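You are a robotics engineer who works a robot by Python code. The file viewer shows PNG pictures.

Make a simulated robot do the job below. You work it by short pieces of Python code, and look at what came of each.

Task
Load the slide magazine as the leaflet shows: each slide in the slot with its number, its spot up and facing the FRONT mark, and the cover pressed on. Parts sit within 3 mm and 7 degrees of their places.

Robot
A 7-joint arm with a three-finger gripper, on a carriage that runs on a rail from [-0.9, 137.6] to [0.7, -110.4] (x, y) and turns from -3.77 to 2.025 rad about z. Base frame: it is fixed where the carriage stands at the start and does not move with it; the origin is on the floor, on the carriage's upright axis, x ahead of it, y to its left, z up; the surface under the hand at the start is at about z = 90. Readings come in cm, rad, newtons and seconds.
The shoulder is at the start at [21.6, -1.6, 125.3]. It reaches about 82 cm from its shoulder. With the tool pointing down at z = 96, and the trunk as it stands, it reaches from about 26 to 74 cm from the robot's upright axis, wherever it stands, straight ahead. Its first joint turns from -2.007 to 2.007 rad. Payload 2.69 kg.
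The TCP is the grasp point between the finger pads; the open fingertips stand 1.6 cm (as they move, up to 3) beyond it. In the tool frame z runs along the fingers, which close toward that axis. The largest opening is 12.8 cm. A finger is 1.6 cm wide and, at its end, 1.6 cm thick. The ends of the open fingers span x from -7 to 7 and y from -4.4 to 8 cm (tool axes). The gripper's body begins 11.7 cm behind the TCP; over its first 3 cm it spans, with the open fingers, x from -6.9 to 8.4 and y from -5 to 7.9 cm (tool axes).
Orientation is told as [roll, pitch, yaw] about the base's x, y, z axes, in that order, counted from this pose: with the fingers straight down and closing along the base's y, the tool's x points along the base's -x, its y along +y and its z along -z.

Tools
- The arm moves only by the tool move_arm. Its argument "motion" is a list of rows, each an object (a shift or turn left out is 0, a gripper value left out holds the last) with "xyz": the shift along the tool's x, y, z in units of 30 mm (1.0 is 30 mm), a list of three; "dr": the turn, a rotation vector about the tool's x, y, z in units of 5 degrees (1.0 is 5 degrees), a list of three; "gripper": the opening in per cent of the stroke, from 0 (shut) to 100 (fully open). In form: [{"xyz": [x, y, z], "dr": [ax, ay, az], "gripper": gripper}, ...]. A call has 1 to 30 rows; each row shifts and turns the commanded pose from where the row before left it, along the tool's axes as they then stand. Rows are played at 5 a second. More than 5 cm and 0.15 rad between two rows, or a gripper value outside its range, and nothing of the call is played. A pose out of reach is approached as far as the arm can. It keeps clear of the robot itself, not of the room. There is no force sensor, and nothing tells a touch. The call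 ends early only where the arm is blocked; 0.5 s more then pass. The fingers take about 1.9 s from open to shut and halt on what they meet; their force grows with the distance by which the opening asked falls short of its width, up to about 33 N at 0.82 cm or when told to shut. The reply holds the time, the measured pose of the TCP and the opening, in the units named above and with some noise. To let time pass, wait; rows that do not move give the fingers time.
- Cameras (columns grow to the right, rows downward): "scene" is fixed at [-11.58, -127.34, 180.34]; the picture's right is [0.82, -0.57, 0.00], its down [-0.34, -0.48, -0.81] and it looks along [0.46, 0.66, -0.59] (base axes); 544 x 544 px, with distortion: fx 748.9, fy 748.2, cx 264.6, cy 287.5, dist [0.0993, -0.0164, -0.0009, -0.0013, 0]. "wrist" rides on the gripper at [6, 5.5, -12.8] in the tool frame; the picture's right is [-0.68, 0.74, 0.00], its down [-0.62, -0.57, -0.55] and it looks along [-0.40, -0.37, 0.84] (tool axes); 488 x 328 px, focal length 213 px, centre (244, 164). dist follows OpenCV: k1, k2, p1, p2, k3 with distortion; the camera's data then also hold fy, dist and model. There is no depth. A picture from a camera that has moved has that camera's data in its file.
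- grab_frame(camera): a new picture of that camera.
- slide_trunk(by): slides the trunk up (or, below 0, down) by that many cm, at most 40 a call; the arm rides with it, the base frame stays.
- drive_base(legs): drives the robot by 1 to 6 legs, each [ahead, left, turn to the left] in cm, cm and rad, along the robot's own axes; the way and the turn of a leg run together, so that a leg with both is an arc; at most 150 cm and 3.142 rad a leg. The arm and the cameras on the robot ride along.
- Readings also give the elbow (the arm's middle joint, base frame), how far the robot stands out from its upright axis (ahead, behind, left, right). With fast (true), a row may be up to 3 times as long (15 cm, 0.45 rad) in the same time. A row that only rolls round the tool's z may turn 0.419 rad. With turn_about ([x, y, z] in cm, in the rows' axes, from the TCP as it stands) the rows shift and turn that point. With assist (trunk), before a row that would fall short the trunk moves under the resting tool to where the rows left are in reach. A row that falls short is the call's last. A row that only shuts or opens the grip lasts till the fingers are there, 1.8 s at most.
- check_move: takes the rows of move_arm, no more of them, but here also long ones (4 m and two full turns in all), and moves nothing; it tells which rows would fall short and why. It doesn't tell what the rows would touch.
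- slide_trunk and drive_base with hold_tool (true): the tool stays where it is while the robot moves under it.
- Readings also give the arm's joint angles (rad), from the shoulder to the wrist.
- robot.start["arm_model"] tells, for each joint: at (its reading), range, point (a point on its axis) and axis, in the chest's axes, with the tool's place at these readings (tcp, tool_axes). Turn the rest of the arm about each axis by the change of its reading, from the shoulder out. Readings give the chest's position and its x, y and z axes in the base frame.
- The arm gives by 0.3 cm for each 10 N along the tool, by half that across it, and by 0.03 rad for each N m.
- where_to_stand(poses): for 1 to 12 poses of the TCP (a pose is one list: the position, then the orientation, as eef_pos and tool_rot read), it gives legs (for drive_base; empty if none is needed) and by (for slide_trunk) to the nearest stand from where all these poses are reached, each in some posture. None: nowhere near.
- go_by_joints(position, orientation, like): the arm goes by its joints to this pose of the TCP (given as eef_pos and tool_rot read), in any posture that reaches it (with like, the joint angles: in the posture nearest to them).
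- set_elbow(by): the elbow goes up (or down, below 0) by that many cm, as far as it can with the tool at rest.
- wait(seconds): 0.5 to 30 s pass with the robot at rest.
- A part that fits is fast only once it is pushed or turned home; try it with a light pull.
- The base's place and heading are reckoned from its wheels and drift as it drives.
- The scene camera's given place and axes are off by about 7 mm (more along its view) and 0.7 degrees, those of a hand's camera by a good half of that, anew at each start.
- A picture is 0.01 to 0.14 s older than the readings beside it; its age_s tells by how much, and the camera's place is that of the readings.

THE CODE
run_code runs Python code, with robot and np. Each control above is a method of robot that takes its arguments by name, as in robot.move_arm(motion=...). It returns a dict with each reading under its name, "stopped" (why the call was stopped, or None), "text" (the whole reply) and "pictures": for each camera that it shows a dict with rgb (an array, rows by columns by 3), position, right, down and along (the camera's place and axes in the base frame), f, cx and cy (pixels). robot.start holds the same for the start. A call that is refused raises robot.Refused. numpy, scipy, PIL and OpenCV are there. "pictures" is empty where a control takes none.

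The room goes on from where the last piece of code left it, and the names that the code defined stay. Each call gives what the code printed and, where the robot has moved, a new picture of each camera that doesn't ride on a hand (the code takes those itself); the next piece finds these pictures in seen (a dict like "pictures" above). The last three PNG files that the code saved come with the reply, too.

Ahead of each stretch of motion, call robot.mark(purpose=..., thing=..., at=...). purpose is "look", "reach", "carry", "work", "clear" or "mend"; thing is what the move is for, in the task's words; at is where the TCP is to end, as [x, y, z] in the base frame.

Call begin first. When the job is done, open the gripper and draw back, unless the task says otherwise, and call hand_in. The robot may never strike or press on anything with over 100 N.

Request:
begin()

```text
The code runs in /workdir/runs/start0.
clock: 0.0
eef_pos: [56.09, -6.79, 118.09]
tool_rot: [-0.001, 0.001, 0.0]
opening: 12.78
joint angles: [0.103, 0.044, 0.323, 1.712, -0.365, 1.304, -0.511]
elbow: [33.9, -3.71, 153.45]
trunk travel left (down, up): [-89.0, 10.0]
robot x, y, heading: [-0.1, -0.04, -0.0]
stands out: [64.1, 21.9, 158.7, 131.4]
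chest position: [-0.01, 0.01, 127.33]
chest axes: [[1.0, 0.0, 0.0], [0.0, 1.0, 0.0], [0.0, 0.0, 1.0]]
at 0 s; pictures: scene
```

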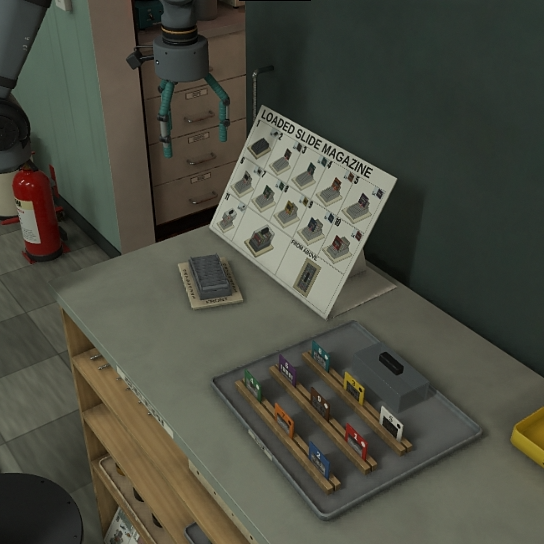

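```python
import numpy as np, cv2, os
from PIL import Image
print(robot.start.keys())
print(robot.start['text'])
print(robot.start['arm_model'])
p=robot.start['pictures']['scene']
print({k:v for k,v in p.items() if k!='rgb'})
w=robot.grab_frame(camera='wrist')
print(w['text'])
w=w['pictures']['wrist']
print({k:v for k,v in w.items() if k!='rgb'})
Image.fromarray(w['rgb']).resize((1464,984),Image.LANCZOS).save('w0.png')
Image.fromarray(p['rgb']).crop((190,90,410,330)).resize((1100,1200),Image.LANCZOS).save('leaf.png')
Image.fromarray(p['rgb']).crop((200,310,490,530)).resize((1450,1100),Image.LANCZOS).save('tray.png')
```

```text
dict_keys(['stopped', 'text', 'clock', 'eef_pos', 'tool_rot', 'opening', 'joint angles', 'elbow', 'trunk travel left (down, up)', 'robot x, y, heading', 'stands out', 'chest position', 'chest axes', 'pictures', 'arm_model'])
clock: 0.0
eef_pos: [56.09, -6.79, 118.09]
tool_rot: [-0.001, 0.001, 0.0]
opening: 12.78
joint angles: [0.103, 0.044, 0.323, 1.712, -0.365, 1.304, -0.511]
elbow: [33.9, -3.71, 153.45]
trunk travel left (down, up): [-89.0, 10.0]
robot x, y, heading: [-0.1, -0.04, -0.0]
stands out: [64.1, 21.9, 158.7, 131.4]
chest position: [-0.01, 0.01, 127.33]
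chest axes: [[1.0, 0.0, 0.0], [0.0, 1.0, 0.0], [0.0, 0.0, 1.0]]
{'at': [0.1035, 0.04311, 0.32358, 1.71147, -0.36477, 1.30411, -0.51138], 'range': [[-1.95477, 1.95477], [-2.35619, 2.35619], [-0.31416, 2.70526], [0.03491, 2.56563], [-2.86234, 2.86234], [-2.86234, 2.86234], [-3.00197, 3.00197]], 'point': [[6.0, 0.0, -10.0], [21.62, -1.62, -2.0], [21.62, -1.62, 0.0], [33.94, -3.44, 26.11], [42.1, -4.64, 25.91], [56.12, -6.71, 18.82], [56.12, -6.71, 11.82]], 'axis': [[0.0, 0.0, -1.0], [0.0, 0.0, -1.0], [0.146, 0.9893, 0.0], [0.146, 0.9893, 0.0], [0.8846, -0.1305, -0.4478], [0.4237, 0.7552, -0.5001], [0.0001, 0.0001, -1.0]], 'slides': [False, False, False, False, False, False, False], 'tcp': [56.12, -6.71, -9.18], 'tool_axes': [[-1.0, 0.0, -0.0001], [0.0, 1.0, 0.0001], [0.0001, 0.0001, -1.0]]}
{'position': array([ -11.58, -127.34,  180.34]), 'right': array([ 0.8202, -0.5721,  0.    ]), 'down': array([-0.3374, -0.4837, -0.8076]), 'along': array([ 0.462 ,  0.6624, -0.5897]), 'f': 748.9, 'cx': 264.6, 'cy': 287.5, 'fy': 748.2, 'dist': array([ 0.0993, -0.0164, -0.0009, -0.0013,  0.    ]), 'model': 'radial', 'age_s': 0.105}
taken
{'position': array([ 50.09,  -1.41, 131.03]), 'right': array([0.6764, 0.7366, 0.0009]), 'down': array([ 0.616 , -0.5664,  0.5475]), 'along': array([ 0.4038, -0.3697, -0.8368]), 'f': 212.9, 'cx': 244.0, 'cy': 164.0, 'age_s': 0.088}
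at 0 s; pictures: w0.png, leaf.png, tray.png
```

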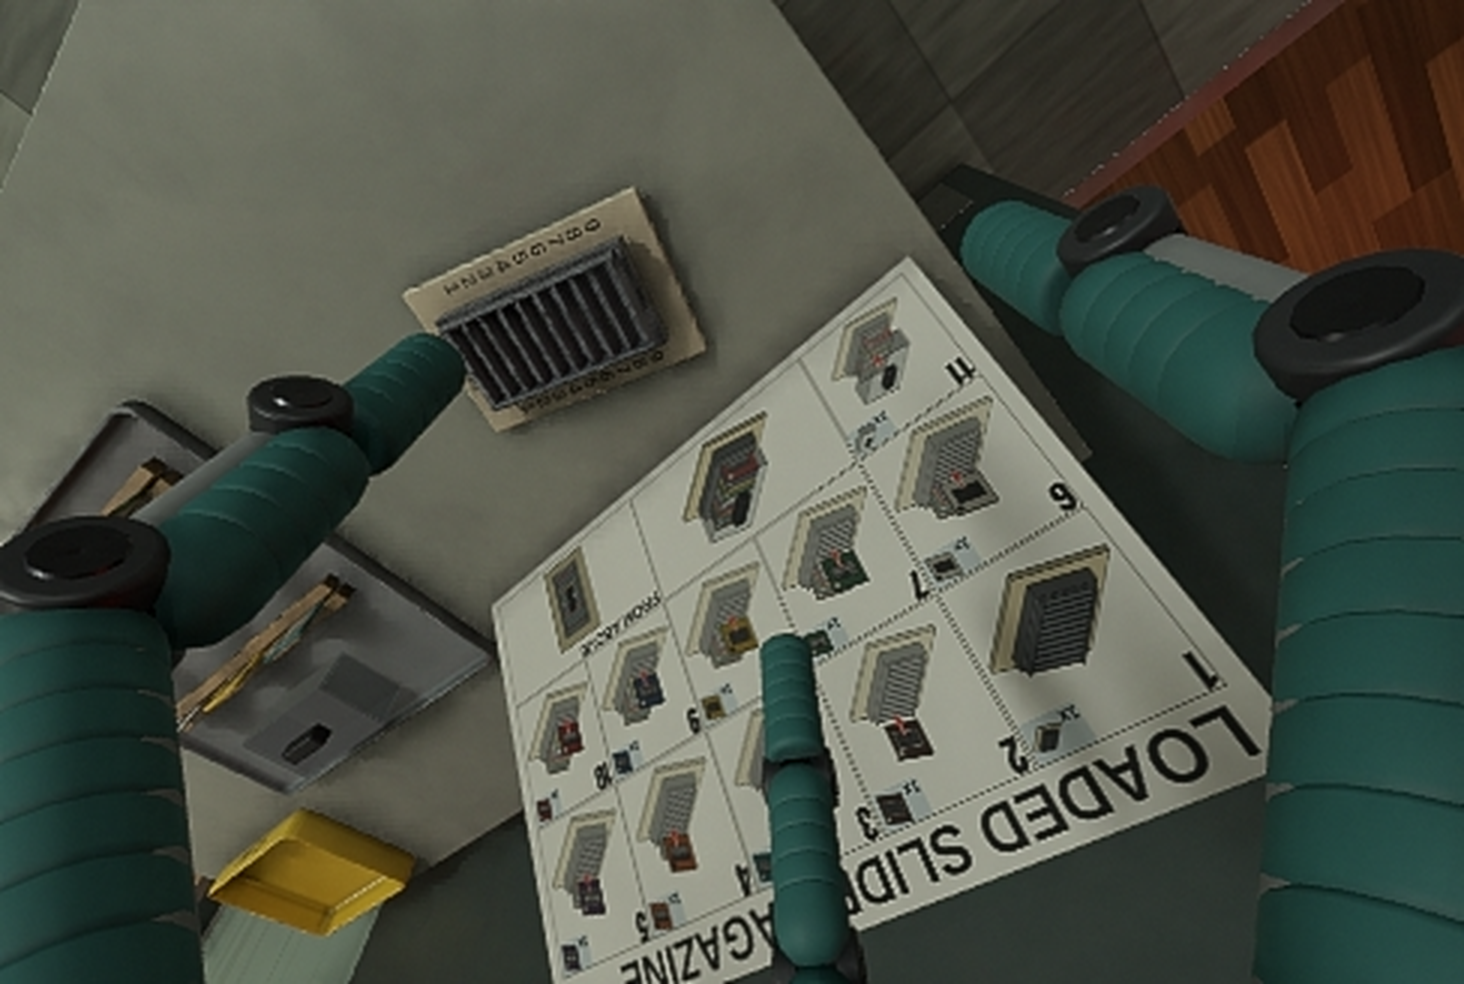

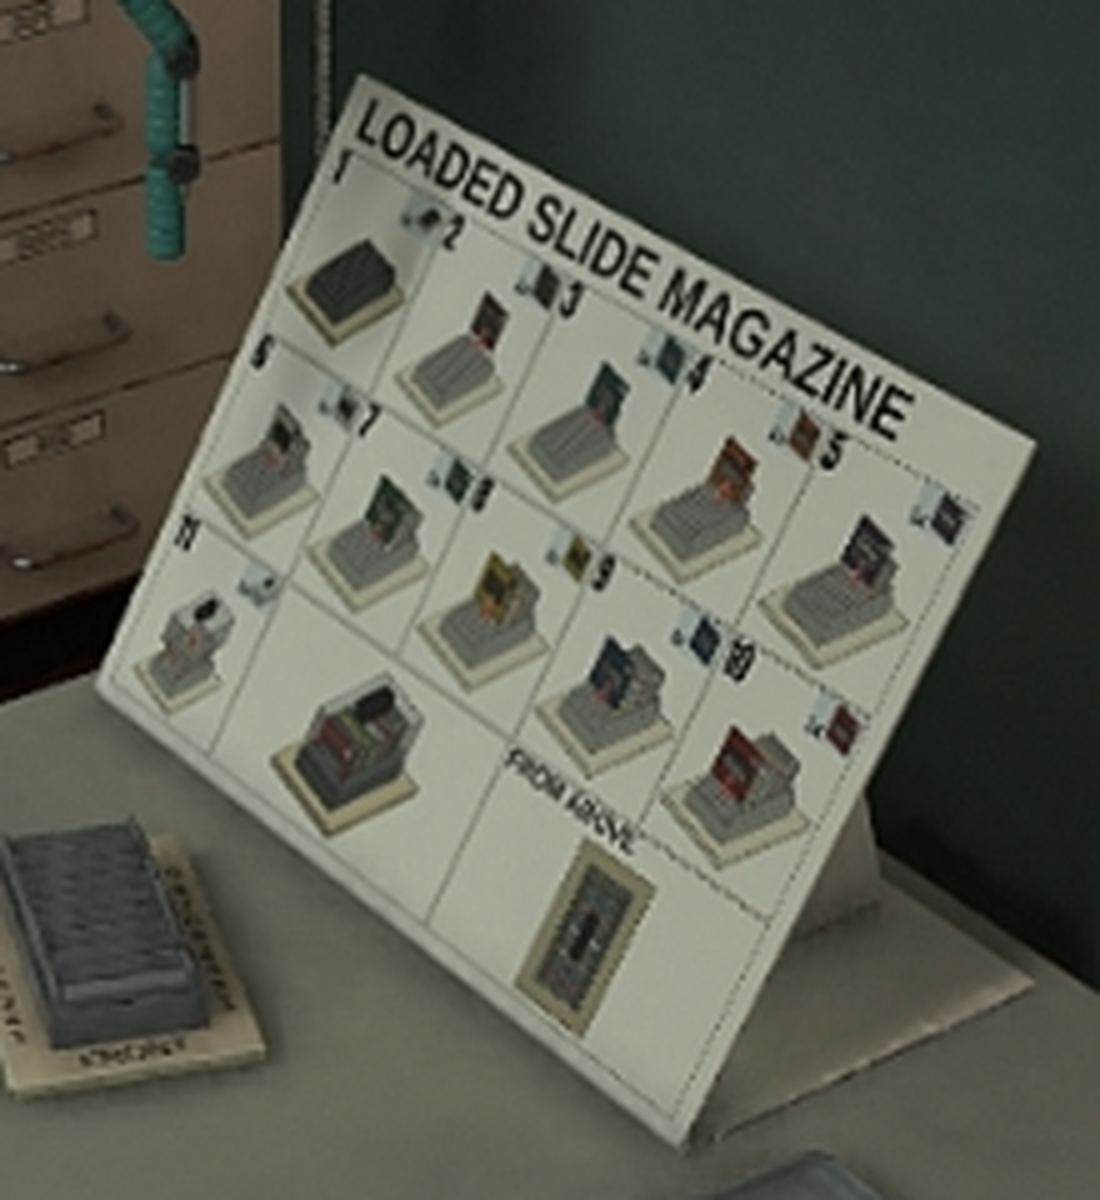

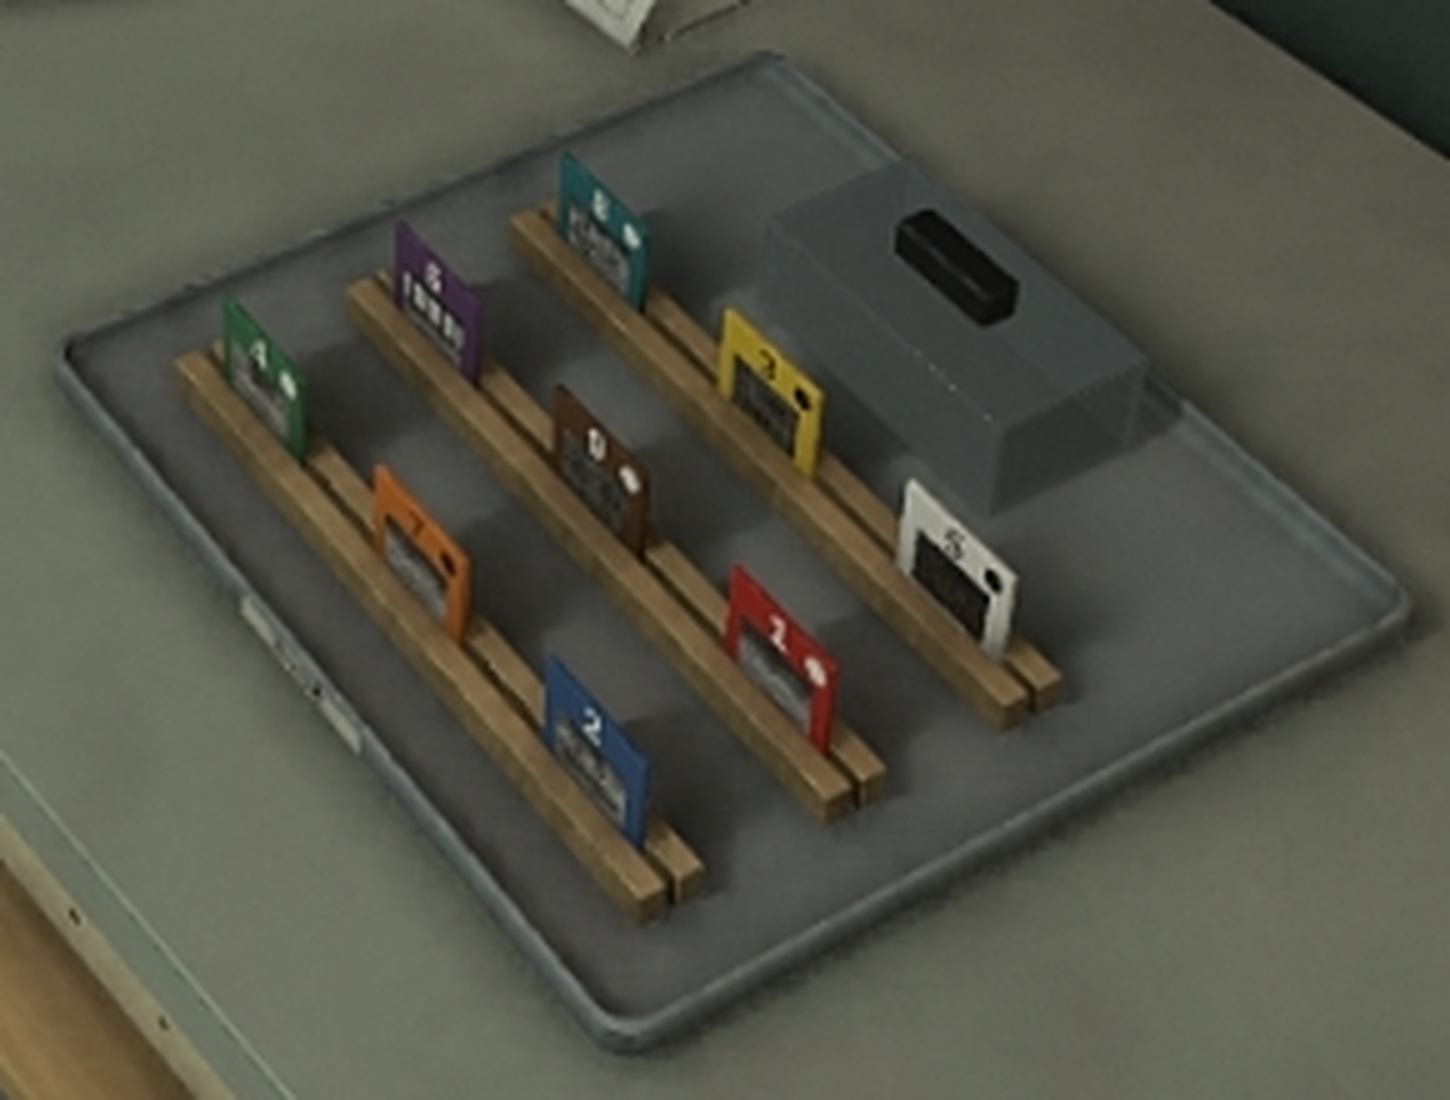

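```python
import time
def grab(cam,n=1):
    ps=[robot.grab_frame(camera=cam)['pictures'][cam] for _ in range(n)]
    p=dict(ps[-1]); p['rgb']=np.mean([q['rgb'].astype(float) for q in ps],0)
    for k in ['position','right','down','along']:
        p[k]=np.mean([q[k] for q in ps],0)
    return p
def K(p): return np.array([[p['f'],0,p['cx']],[0,p.get('fy',p['f']),p['cy']],[0,0,1.]])
def D(p): return np.array(p.get('dist',np.zeros(5)),float)
def Rc(p): return np.array([p['right'],p['down'],p['along']],float)
def ray(p,uv):
    uv=np.array(uv,float).reshape(-1,1,2)
    n=cv2.undistortPoints(uv,K(p),D(p)).reshape(-1,2)
    d=np.c_[n,np.ones(len(n))]@Rc(p)
    return d/np.linalg.norm(d,axis=1,keepdims=True)
def onz(p,uv,z):
    d=ray(p,uv); o=np.array(p['position'])
    return o+d*((z-o[2])/d[:,2:3])
def proj(p,X):
    X=np.array(X,float).reshape(-1,3)
    c=(X-p['position'])@Rc(p).T
    return cv2.projectPoints(c,np.zeros(3),np.zeros(3),K(p),D(p))[0].reshape(-1,2)
def tri(obs):
    A=np.zeros((3,3));b=np.zeros(3)
    for p,uv in obs:
        d=ray(p,uv)[0];M=np.eye(3)-np.outer(d,d);A+=M;b+=M@p['position']
    X=np.linalg.solve(A,b)
    return X,[np.round(proj(p,X)[0]-uv,1) for p,uv in obs]
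def crop(p,box,s,name=None,gain=1.0,gam=1.0,grid=10,pts=None,lines=None):
    x0,y0,x1,y1=box
    im=np.clip(255*(np.clip(p['rgb']*gain/255.,0,1))**gam,0,255).astype(np.uint8)
    M=np.array([[s,0,-x0*s],[0,s,-y0*s]],float)   # out=(u-x0)*s
    o=cv2.warpAffine(im,M,(int((x1-x0)*s),int((y1-y0)*s)),flags=cv2.INTER_CUBIC)
    o=np.ascontiguousarray(o)
    if grid:
        for u in range(int(np.ceil(x0/grid))*grid,int(x1),grid):
            cv2.line(o,(int((u-x0)*s),0),(int((u-x0)*s),8),(255,255,0),1);cv2.putText(o,str(u),(int((u-x0)*s)+2,20),0,0.4,(255,255,0),1)
        for v in range(int(np.ceil(y0/grid))*grid,int(y1),grid):
            cv2.line(o,(0,int((v-y0)*s)),(8,int((v-y0)*s)),(255,255,0),1);cv2.putText(o,str(v),(10,int((v-y0)*s)+4),0,0.4,(255,255,0),1)
    if pts is not None:
        for u,v in pts: cv2.circle(o,(int(round((u-x0)*s)),int(round((v-y0)*s))),3,(255,0,255),1)
    if lines is not None:
        for a,b in lines: cv2.line(o,(int(round((a[0]-x0)*s)),int(round((a[1]-y0)*s))),(int(round((b[0]-x0)*s)),int(round((b[1]-y0)*s))),(0,255,255),1,cv2.LINE_AA)
    if name: Image.fromarray(o).save(name)
    return o
np.set_printoptions(precision=3,suppress=True,linewidth=160)
t=time.time()
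S0=grab('scene',8);W0=grab('wrist',8)
print(time.time()-t)
crop(S0,(170,240,255,320),14,'a.png',gain=1.5)
crop(W0,(125,55,245,155),11,'b.png',gain=1.5)
```

```text
5.593951463699341
at 0 s; pictures: a.png, b.png
```

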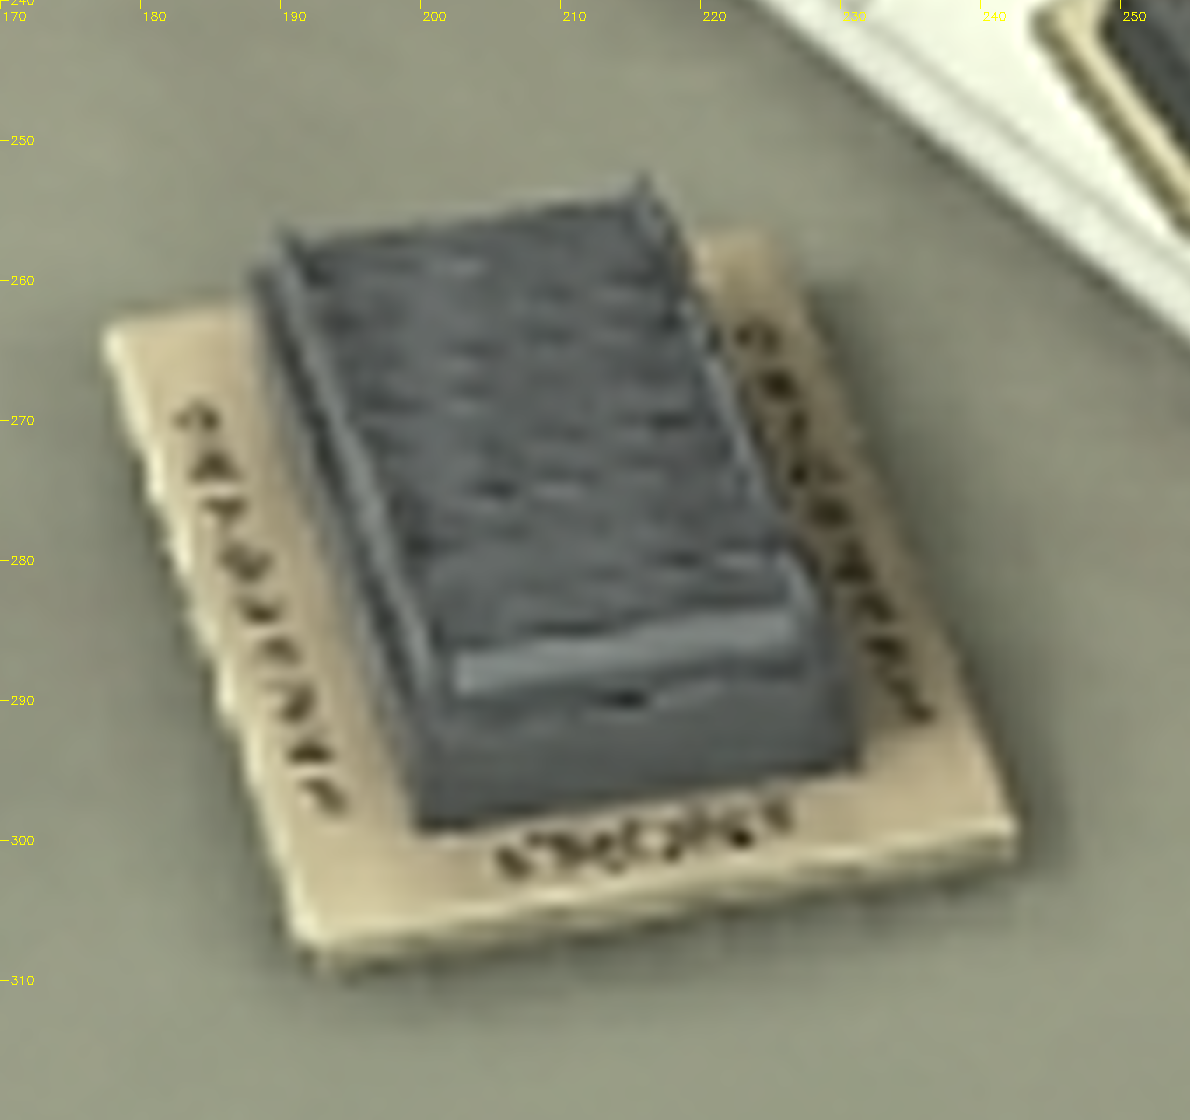

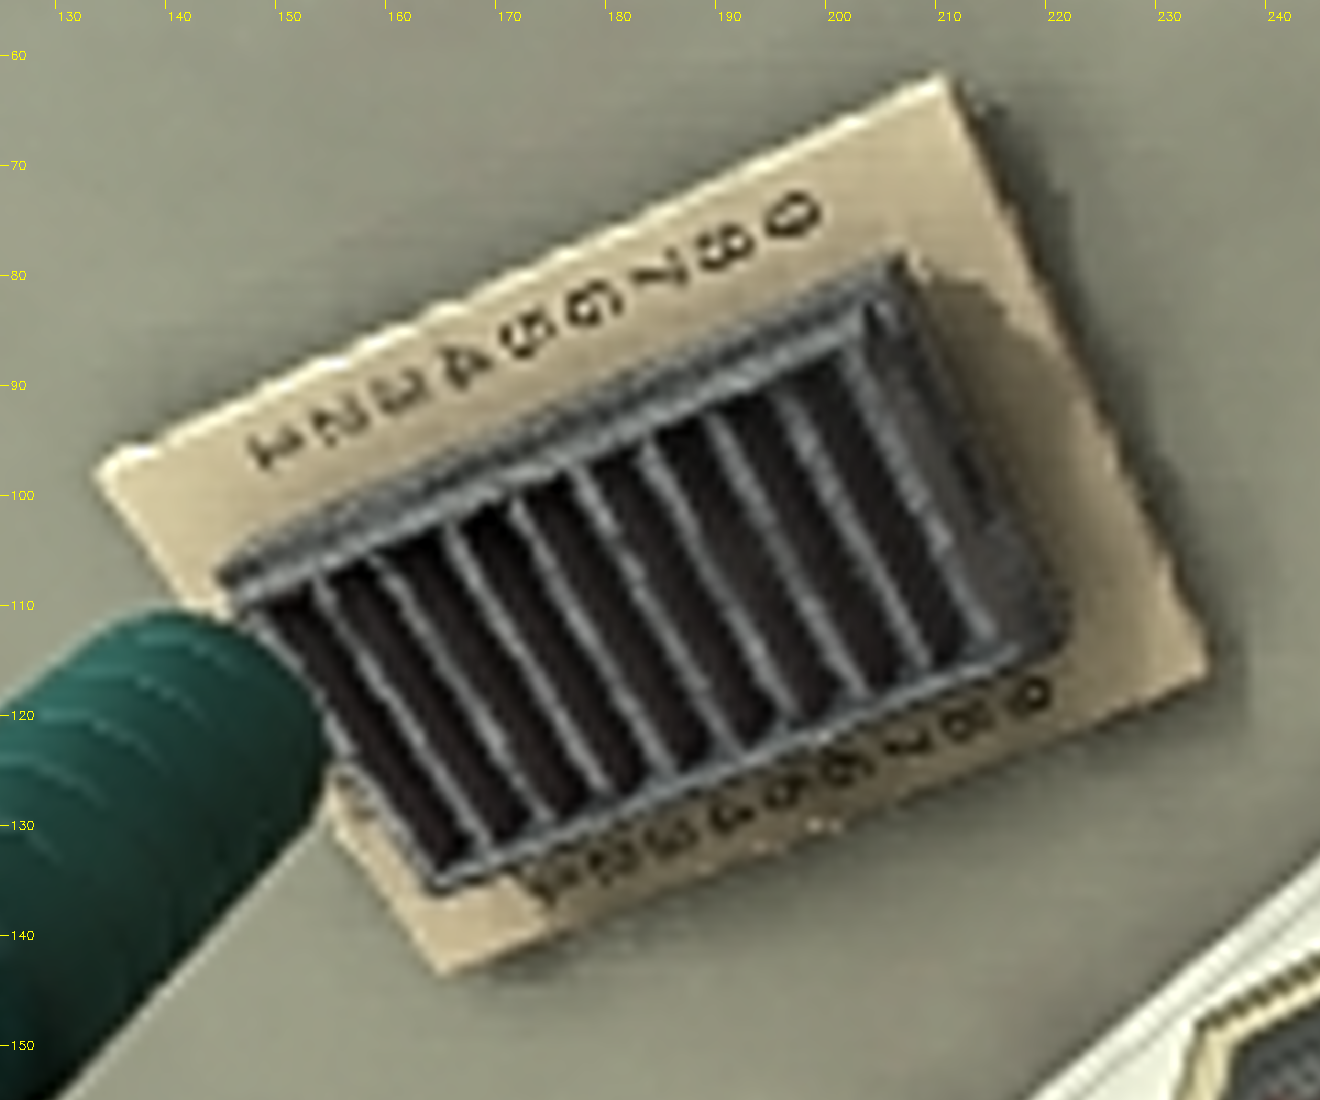

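```python
sc=[(191.4,307.2),(242.6,298.8),(177.2,263.2),(225,256.3)]
wr=[(133.3,97.7),(165.2,143.5),(210.9,61.5),(235,115.8)]
for a,b in zip(sc,wr):
    print(tri([(S0,a),(W0,b)]), onz(S0,a,90.6),onz(W0,b,90.6))
print('top corners')
for a,b in [((190.3,256.2),(204,83)),((216,252.3),(217,114.3)),((200.5,285.5),(146.3,109.5)),((226.3,279.7),(164.3,136))]:
    print(tri([(S0,a),(W0,b)]))
print('leaflet corners')
for a,b in [((209,227.5),(302.5,85.5)),((326.5,320),(164,202))]:
    print(tri([(S0,a),(W0,b)]))
crop(S0,(230,330,345,420),11,'a.png',gain=1.4)
crop(S0,(295,380,420,500),10,'b.png',gain=1.4)
crop(S0,(335,330,445,425),11,'c.png',gain=1.8)
```

```text
(array([ 43.841, -24.103,  90.762]), [array([ 3.7, -0.8]), array([-2.2, -3.9])]) [[ 43.218 -23.708  90.6  ]] [[ 44.484 -24.531  90.6  ]]
(array([ 53.599, -27.503,  90.922]), [array([ 3.6, -1.6]), array([-1.7, -3.4])]) [[ 52.951 -27.163  90.6  ]] [[ 54.367 -28.116  90.6  ]]
(array([49.402, -8.852, 90.49 ]), [array([ 3.9, -0.7]), array([-1.9, -5.2])]) [[48.52  -8.748 90.6  ]] [[50.166 -9.181 90.6  ]]
(array([ 59.105, -12.48 ,  90.797]), [array([ 3.7, -1.7]), array([-1.8, -4.3])]) [[ 58.257 -12.305  90.6  ]] [[ 60.01  -12.881  90.6  ]]
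top corners
(array([ 50.975, -11.687,  93.262]), [array([ 3.3, -0.8]), array([-1.7, -4.2])])
(array([ 56.045, -13.876,  93.681]), [array([ 3.6, -1.5]), array([-1.9, -4.4])])
(array([ 46.997, -22.514,  93.801]), [array([ 3.5, -0.9]), array([-2.1, -3.9])])
(array([ 52.12 , -24.112,  94.213]), [array([ 4. , -1.6]), array([-2.1, -4.2])])
leaflet corners
(array([63.262,  0.549, 90.126]), [array([ 4.4, -1.9]), array([-1.9, -5.9])])
(array([ 63.465, -41.743,  90.564]), [array([ 3.4, -2.5]), array([-1.3, -2.9])])
at 0 s; pictures: a.png, b.png, c.png
```

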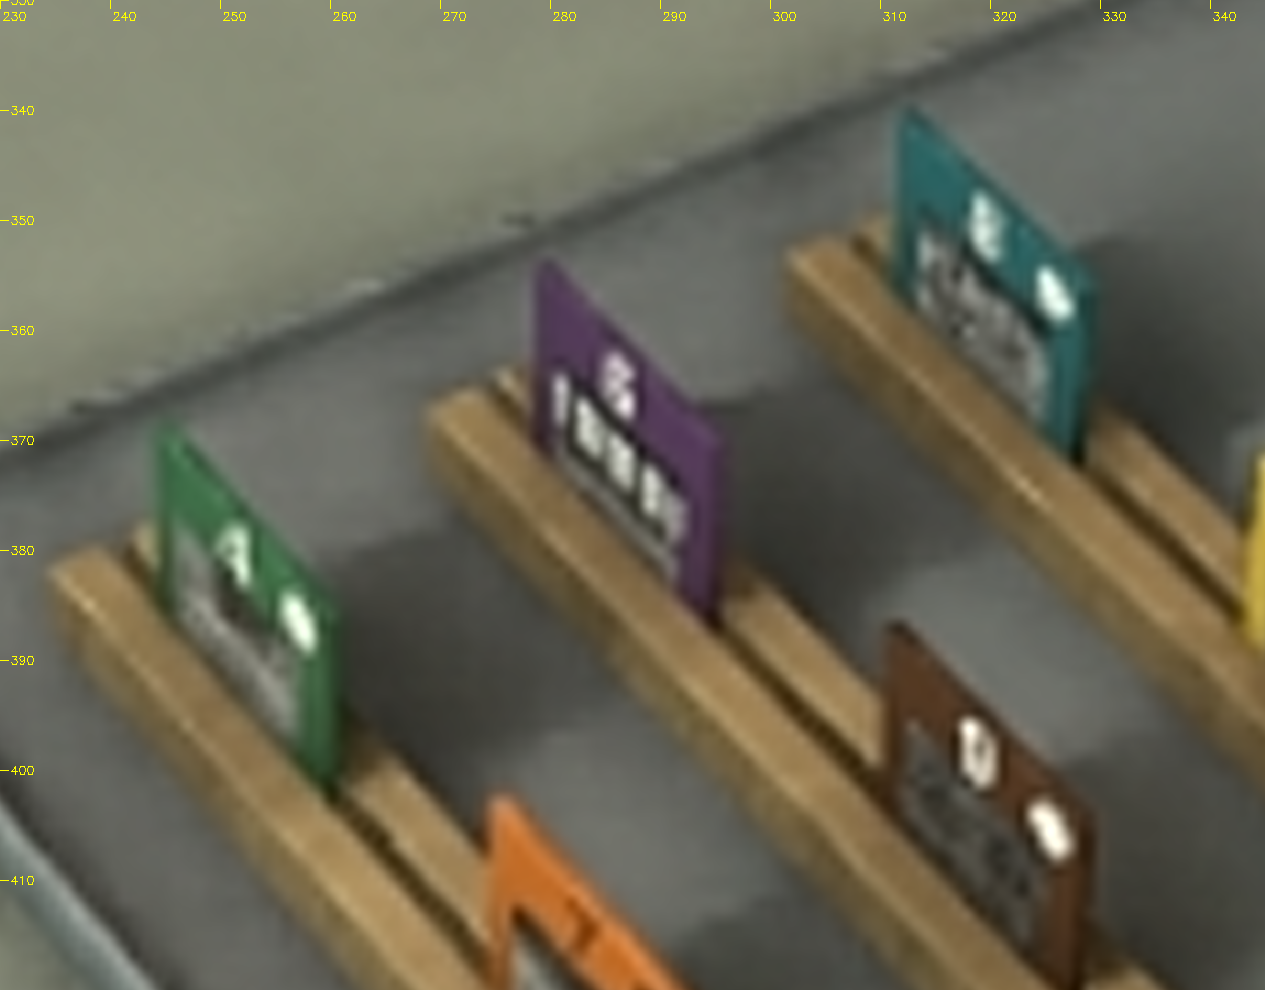

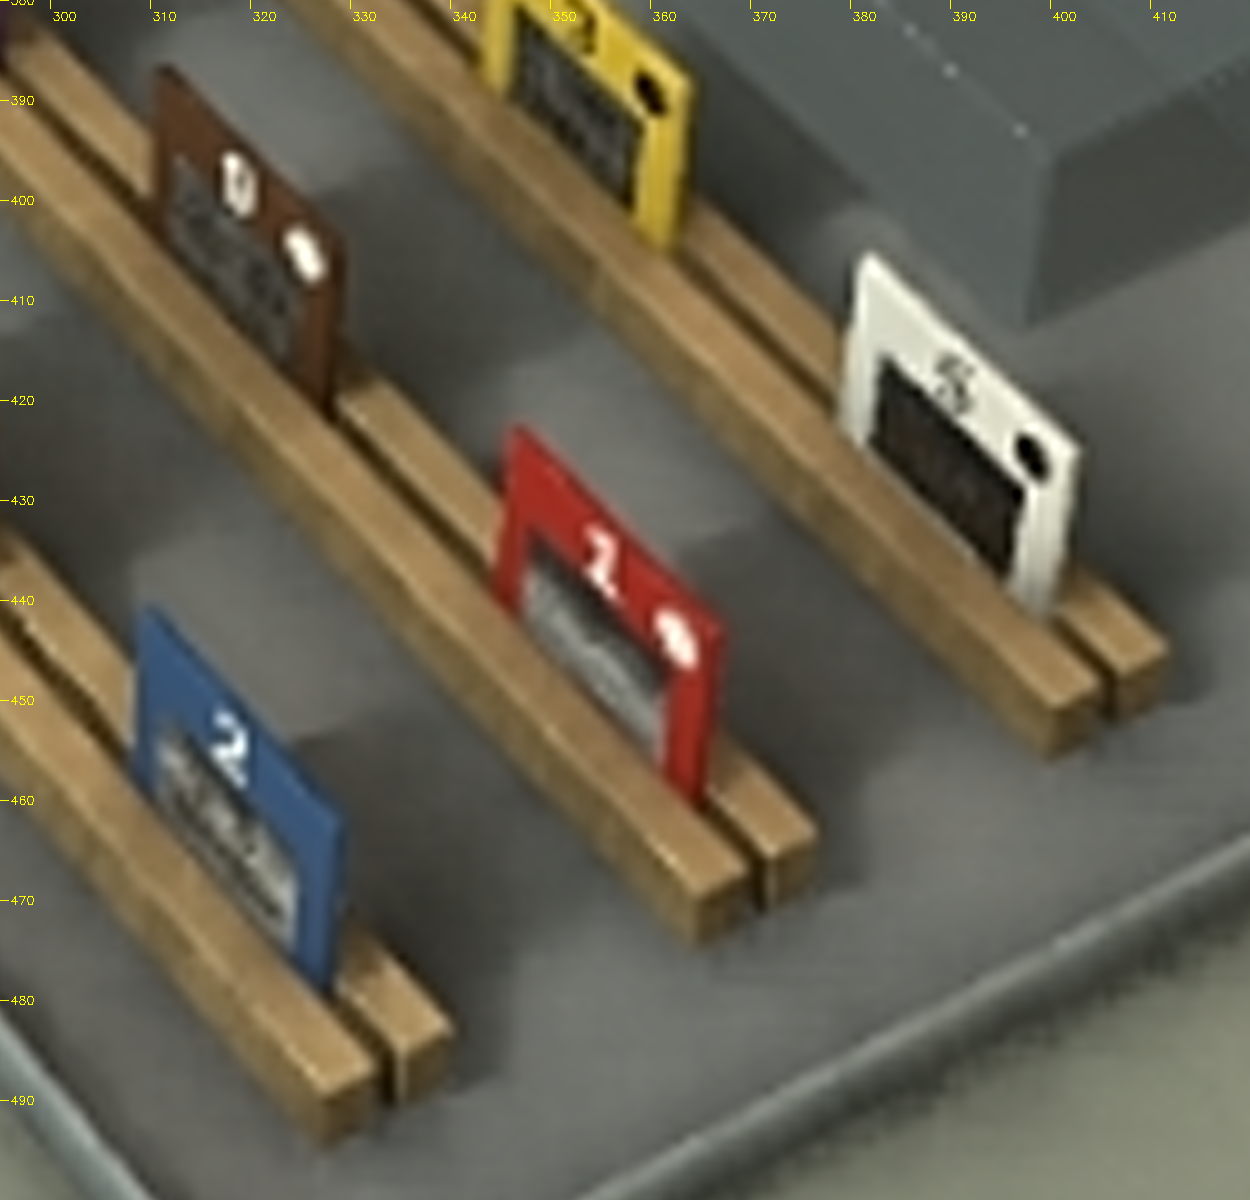

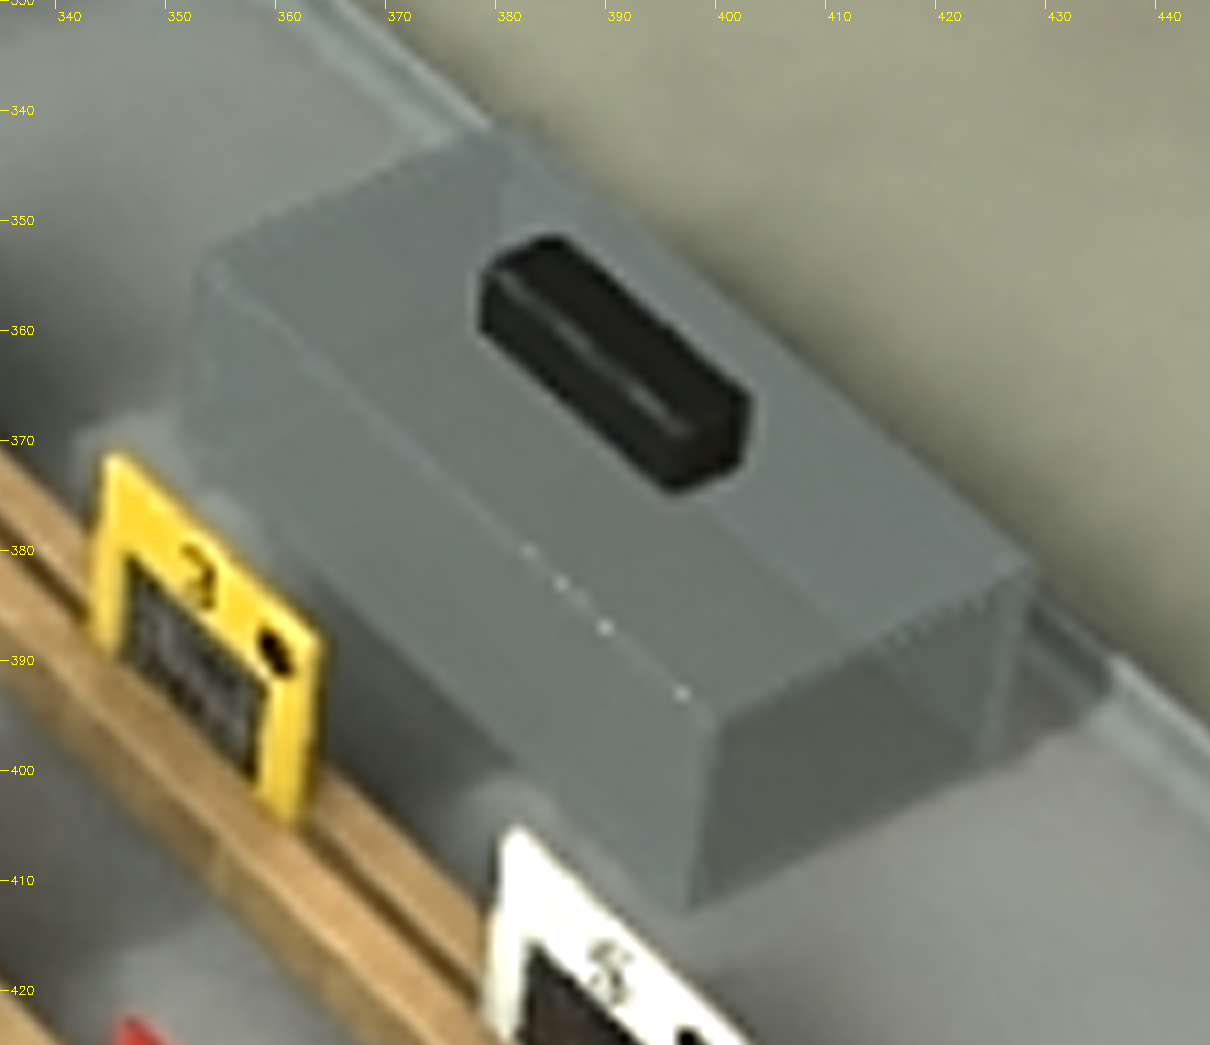

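```python
tops={4:[(245.3,368.6),(260.3,385.3)],6:[(279.7,353.8),(295.2,369.8)],8:[(312.6,340),(329.4,355.8)],9:[(311.4,386.7),(329,404.3)],3:[(345.4,371.3),(363.8,388.2)],5:[(381.8,405.4),(402.4,424.7)],1:[(346.6,422.4),(367,443)],2:[(309.8,440.6),(329,462)],7:[(275.5,402.5),(293,421.5)]}
for k,v in tops.items():
    X=onz(S0,v,95.3);d=X[0]-X[1]
    print(k,X.mean(0),np.linalg.norm(d).round(2),np.degrees(np.arctan2(d[1],d[0])).round(1))
print('rack ends',onz(S0,[(326.5,494.5),(364.7,474.8),(399.7,456)],90.3))
print('cover',onz(S0,[(397,413),(424.5,399.5),(351.5,370)],90.3))
for z in [93.3,93.8,94.3]: print(z,onz(S0,[(400,395.7),(428.5,381.5),(353.7,354),(381,341.5)],z))
print('leaflet top',tri([(S0,(262.3,104.7)),(W0,(445,258))]))
crop(S0,(110,0,260,170),7,'a.png',gain=1.8)
crop(W0,(60,90,190,200),9,'b.png',gain=1.8)
crop(W0,(300,50,420,150),9,'c.png',gain=1.8)
```

```text
4 [ 39.09  -51.255  95.3  ] 4.75 87.3
6 [ 46.    -51.522  95.3  ] 4.77 87.1
8 [ 52.9   -51.945  95.3  ] 4.95 87.5
9 [ 45.535 -61.024  95.3  ] 4.75 88.0
3 [ 52.456 -61.369  95.3  ] 4.8 88.3
5 [ 52.05  -70.743  95.3  ] 4.86 87.7
1 [ 45.138 -70.426  95.3  ] 4.93 87.8
2 [ 38.204 -70.078  95.3  ] 4.84 87.4
7 [ 38.648 -60.673  95.3  ] 4.88 88.0
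rack ends [[ 36.87  -73.807  90.3  ]
 [ 43.895 -74.249  90.3  ]
 [ 50.78  -74.546  90.3  ]]
cover [[ 56.772 -67.568  90.3  ]
 [ 62.734 -67.873  90.3  ]
 [ 57.4   -55.305  90.3  ]]
93.3 [[ 57.594 -66.963  93.3  ]
 [ 63.836 -67.183  93.3  ]
 [ 58.104 -54.759  93.3  ]
 [ 64.314 -54.95   93.3  ]]
93.8 [[ 57.197 -67.31   93.8  ]
 [ 63.403 -67.528  93.8  ]
 [ 57.704 -55.176  93.8  ]
 [ 63.878 -55.366  93.8  ]]
94.3 [[ 56.8   -67.657  94.3  ]
 [ 62.969 -67.874  94.3  ]
 [ 57.304 -55.593  94.3  ]
 [ 63.442 -55.782  94.3  ]]
leaflet top (array([ 76.951,  -0.064, 117.501]), [array([ 1.3, -6.1]), array([-12.9, -11.7])])
at 0 s; pictures: a.png, b.png, c.png
```

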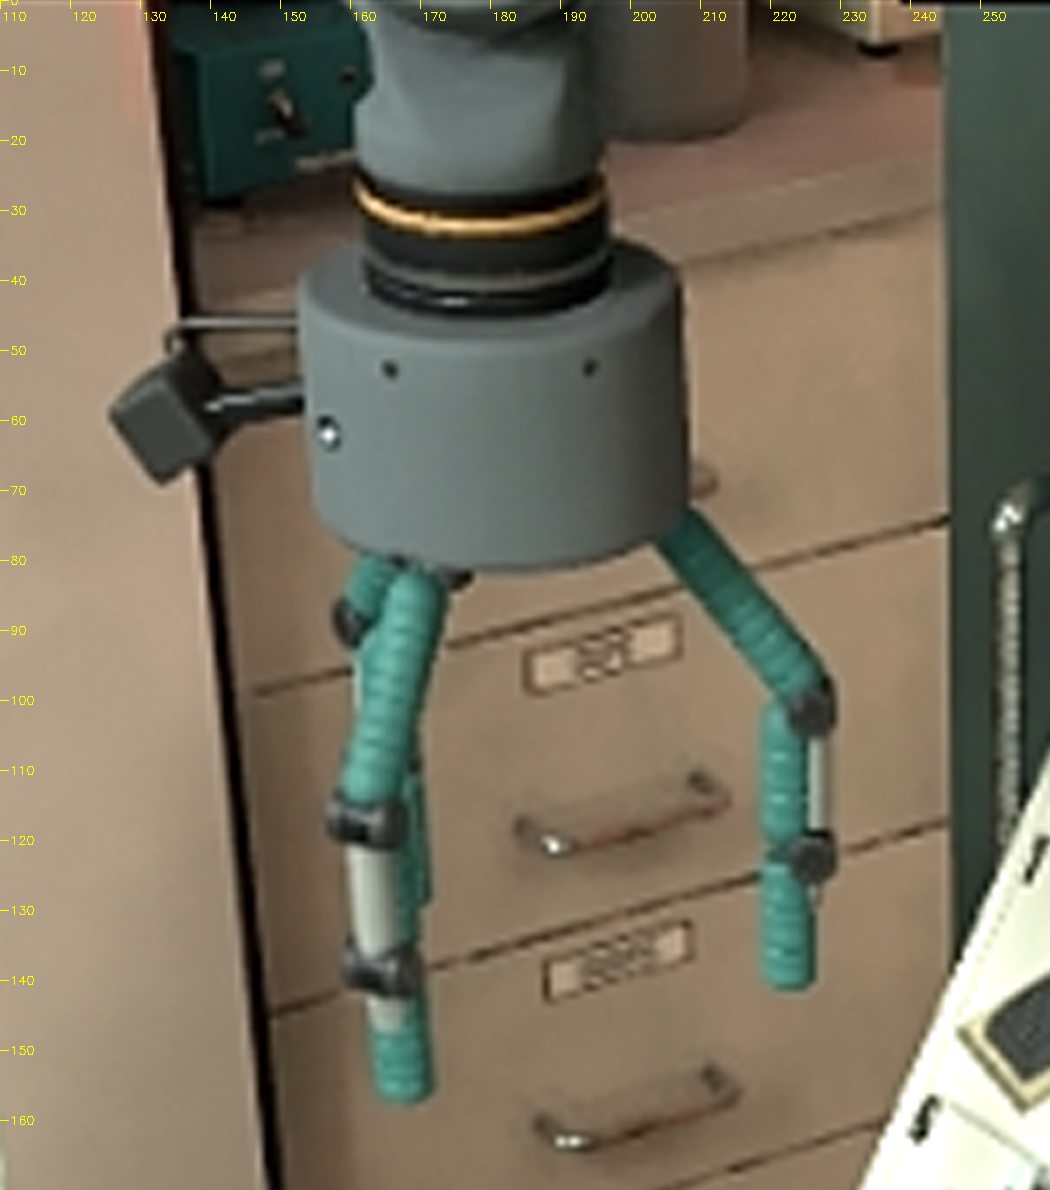

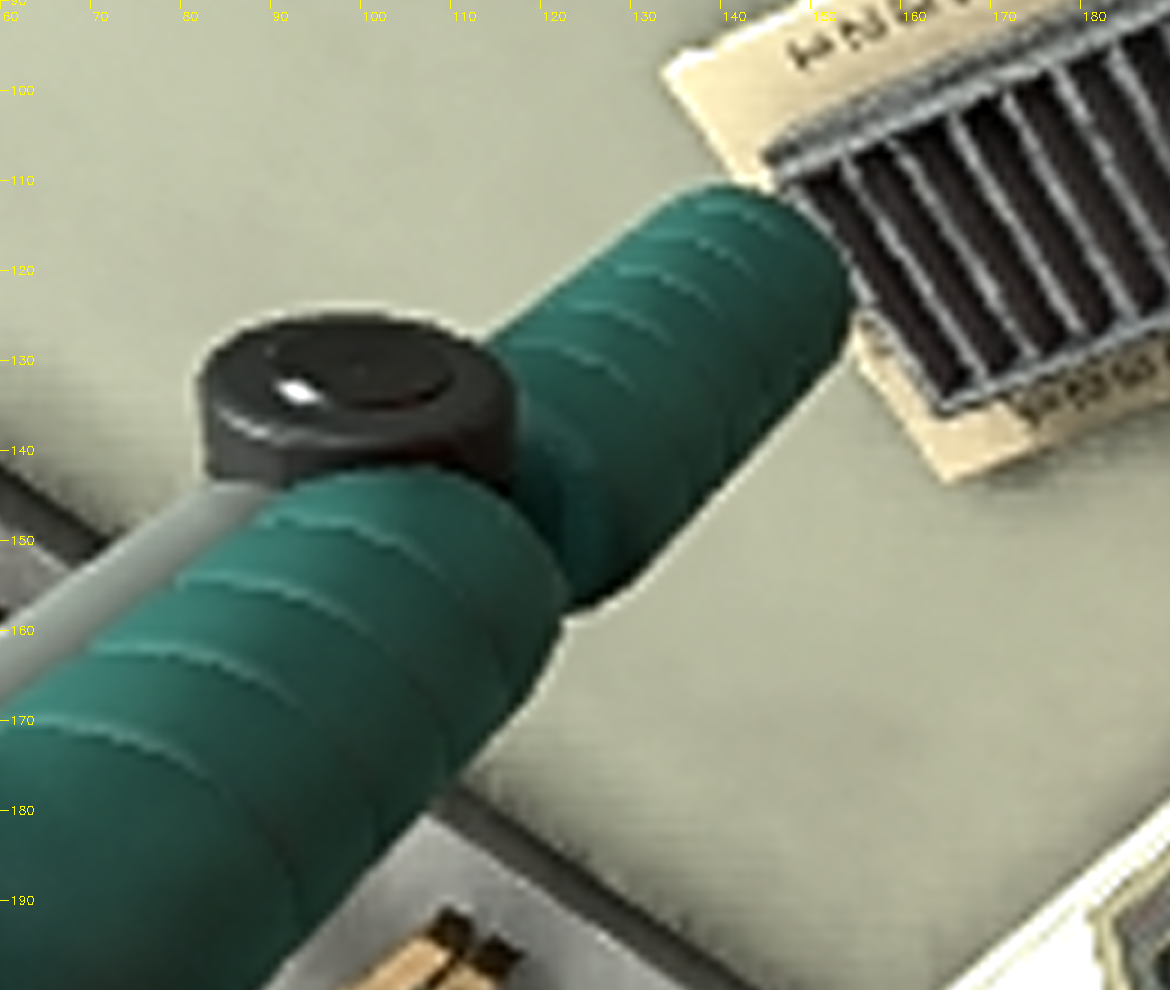

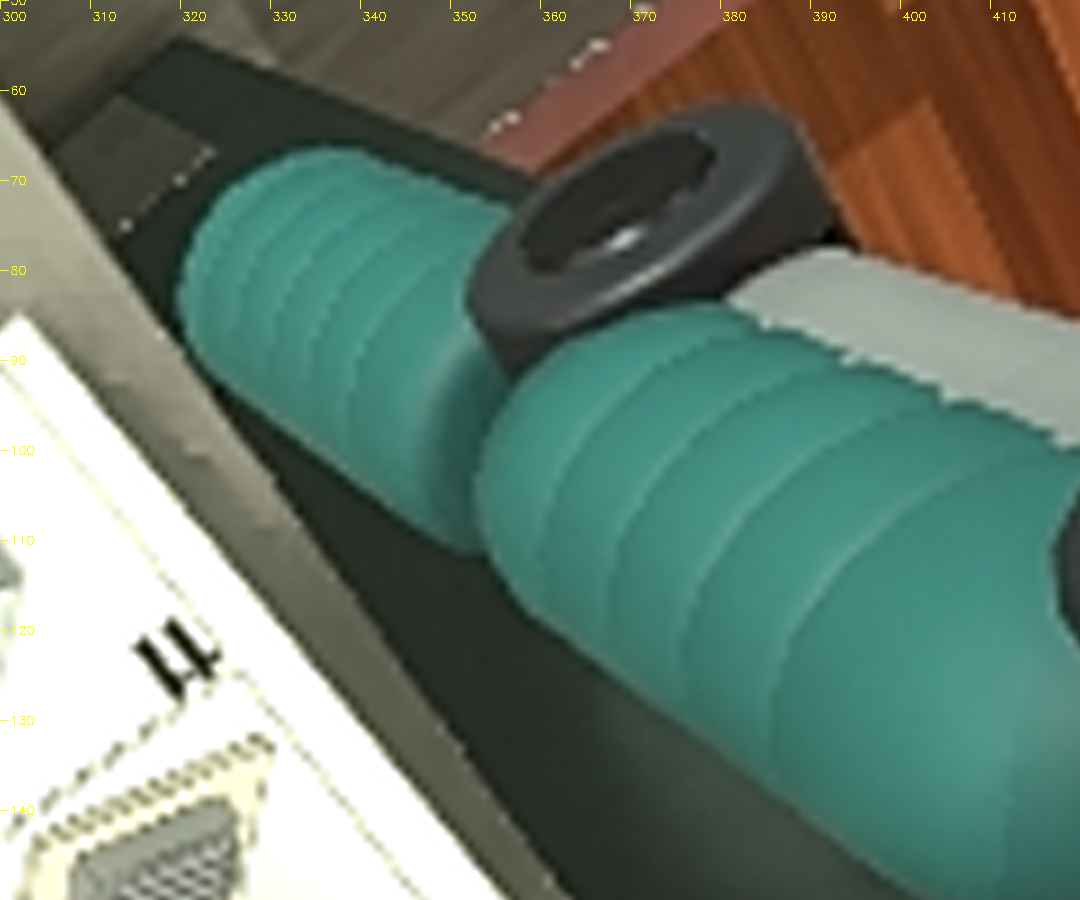

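```python
poses=[[52,-71,97,0,0,-1.6],[38,-70,97,0,0,1.54],[60.5,-61,98,0,0,-1.6],[53,-12,98,0,0,-0.35],[49,-23,106,0,0,-0.35],[39,-51,97,0,0,-1.6]]
print(robot.where_to_stand(poses=poses)['text'])
robot.mark(purpose='reach',thing='slide 9',at=[45.8,-61.2,97.5])
r=robot.drive_base(legs=[[0,-38,0]])
print(r['text'])
W1=grab('wrist',6);S1=grab('scene',4)
R1=r
crop(W1,(0,0,488,328),3,'a.png',gain=1.4,grid=50)
```

```text
legs: [[0.25, -37.04, 0.0]]
by: 0.0
clock: 3.0
eef_pos: [56.35, -44.95, 118.15]
tool_rot: [-0.002, 0.001, -0.004]
opening: 12.78
joint angles: [0.103, 0.044, 0.323, 1.712, -0.365, 1.304, -0.511]
elbow: [34.45, -41.37, 153.61]
trunk travel left (down, up): [-89.0, 10.0]
robot x, y, heading: [0.47, -37.96, -0.003]
stands out: [64.1, 21.9, 196.8, 93.4]
chest position: [0.13, -38.0, 127.25]
chest axes: [[1.0, -0.0041, 0.0002], [0.0041, 1.0, -0.0003], [-0.0002, 0.0003, 1.0]]
at 3 s; pictures: scene, a.png
```

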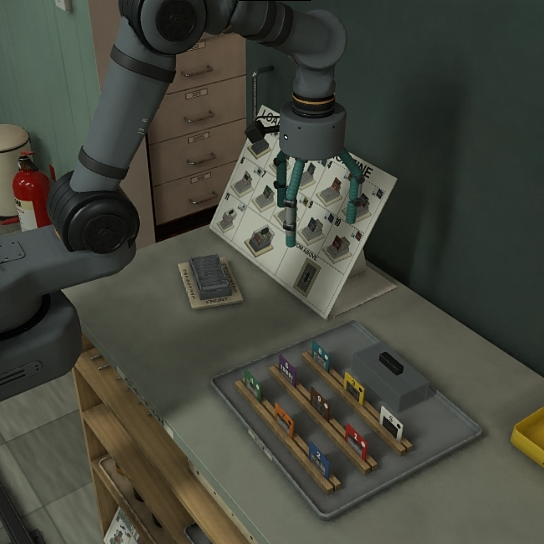

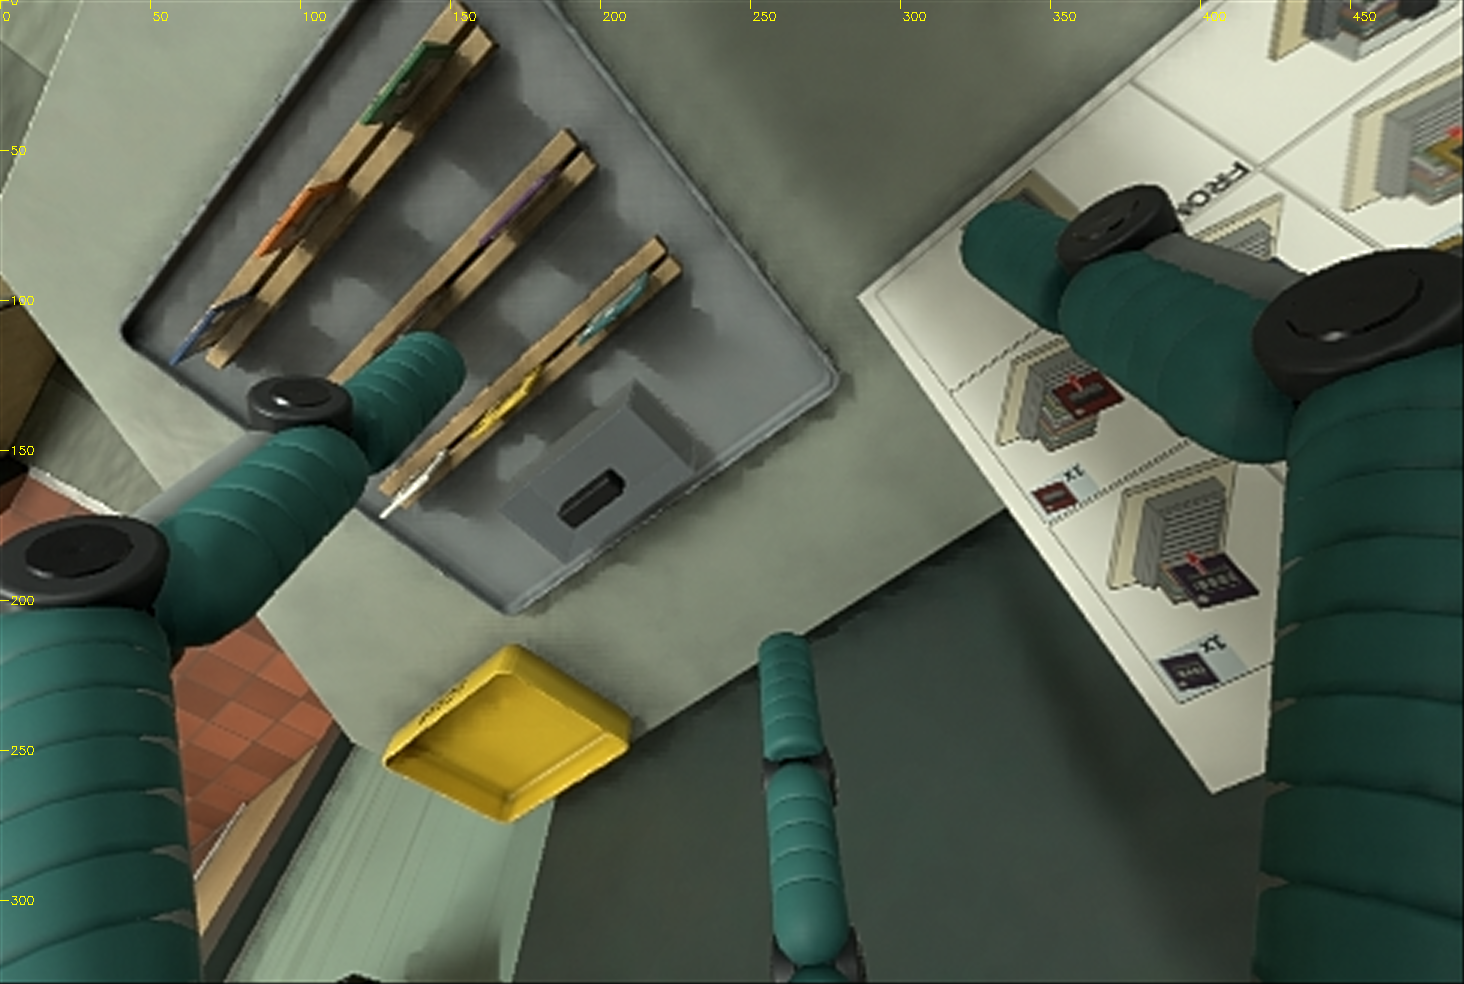

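```python
from scipy.spatial.transform import Rotation as Rot
R0=np.diag([-1.,1,-1])
def Rtool(rpy): return Rot.from_euler('xyz',rpy).as_matrix()@R0
def rpy_of(R): return Rot.from_matrix(R@R0).as_euler('xyz')
g=robot.grab_frame(camera='wrist');print(g.keys())
ps=[robot.grab_frame(camera='wrist')['pictures']['wrist'] for _ in range(5)]
for q in ps: print(q['position'],q['right'],q['along'])
def hand(p,r):
    R=Rtool(r['tool_rot']);return R.T@(p['position']-np.array(r['eef_pos'])),Rc(p)@R
print(hand(W0,robot.start));print(hand(W1,R1))
print(np.abs(ps[0]['rgb'].astype(float)-ps[1]['rgb']).mean())
```

```text
dict_keys(['stopped', 'text', 'taken', 'pictures'])
[ 50.34 -39.45 131.05] [0.68  0.734 0.001] [ 0.403 -0.373 -0.836]
[ 50.34 -39.45 131.05] [0.68  0.734 0.001] [ 0.403 -0.373 -0.836]
[ 50.34 -39.45 131.05] [0.68  0.734 0.001] [ 0.403 -0.373 -0.836]
[ 50.34 -39.45 131.05] [0.68  0.734 0.001] [ 0.403 -0.373 -0.836]
[ 50.34 -39.45 131.05] [0.68  0.734 0.001] [ 0.403 -0.373 -0.836]
(array([  6.013,   5.367, -12.939]), array([[-0.676,  0.737, -0.002],
       [-0.615, -0.567, -0.548],
       [-0.405, -0.369,  0.837]]))
(array([  6.045,   5.45 , -12.905]), array([[-0.677,  0.736, -0.003],
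       [-0.615, -0.567, -0.548],
       [-0.405, -0.369,  0.836]]))
6.910027655604425
at 3 s; pictures: none, as the robot has not moved
```

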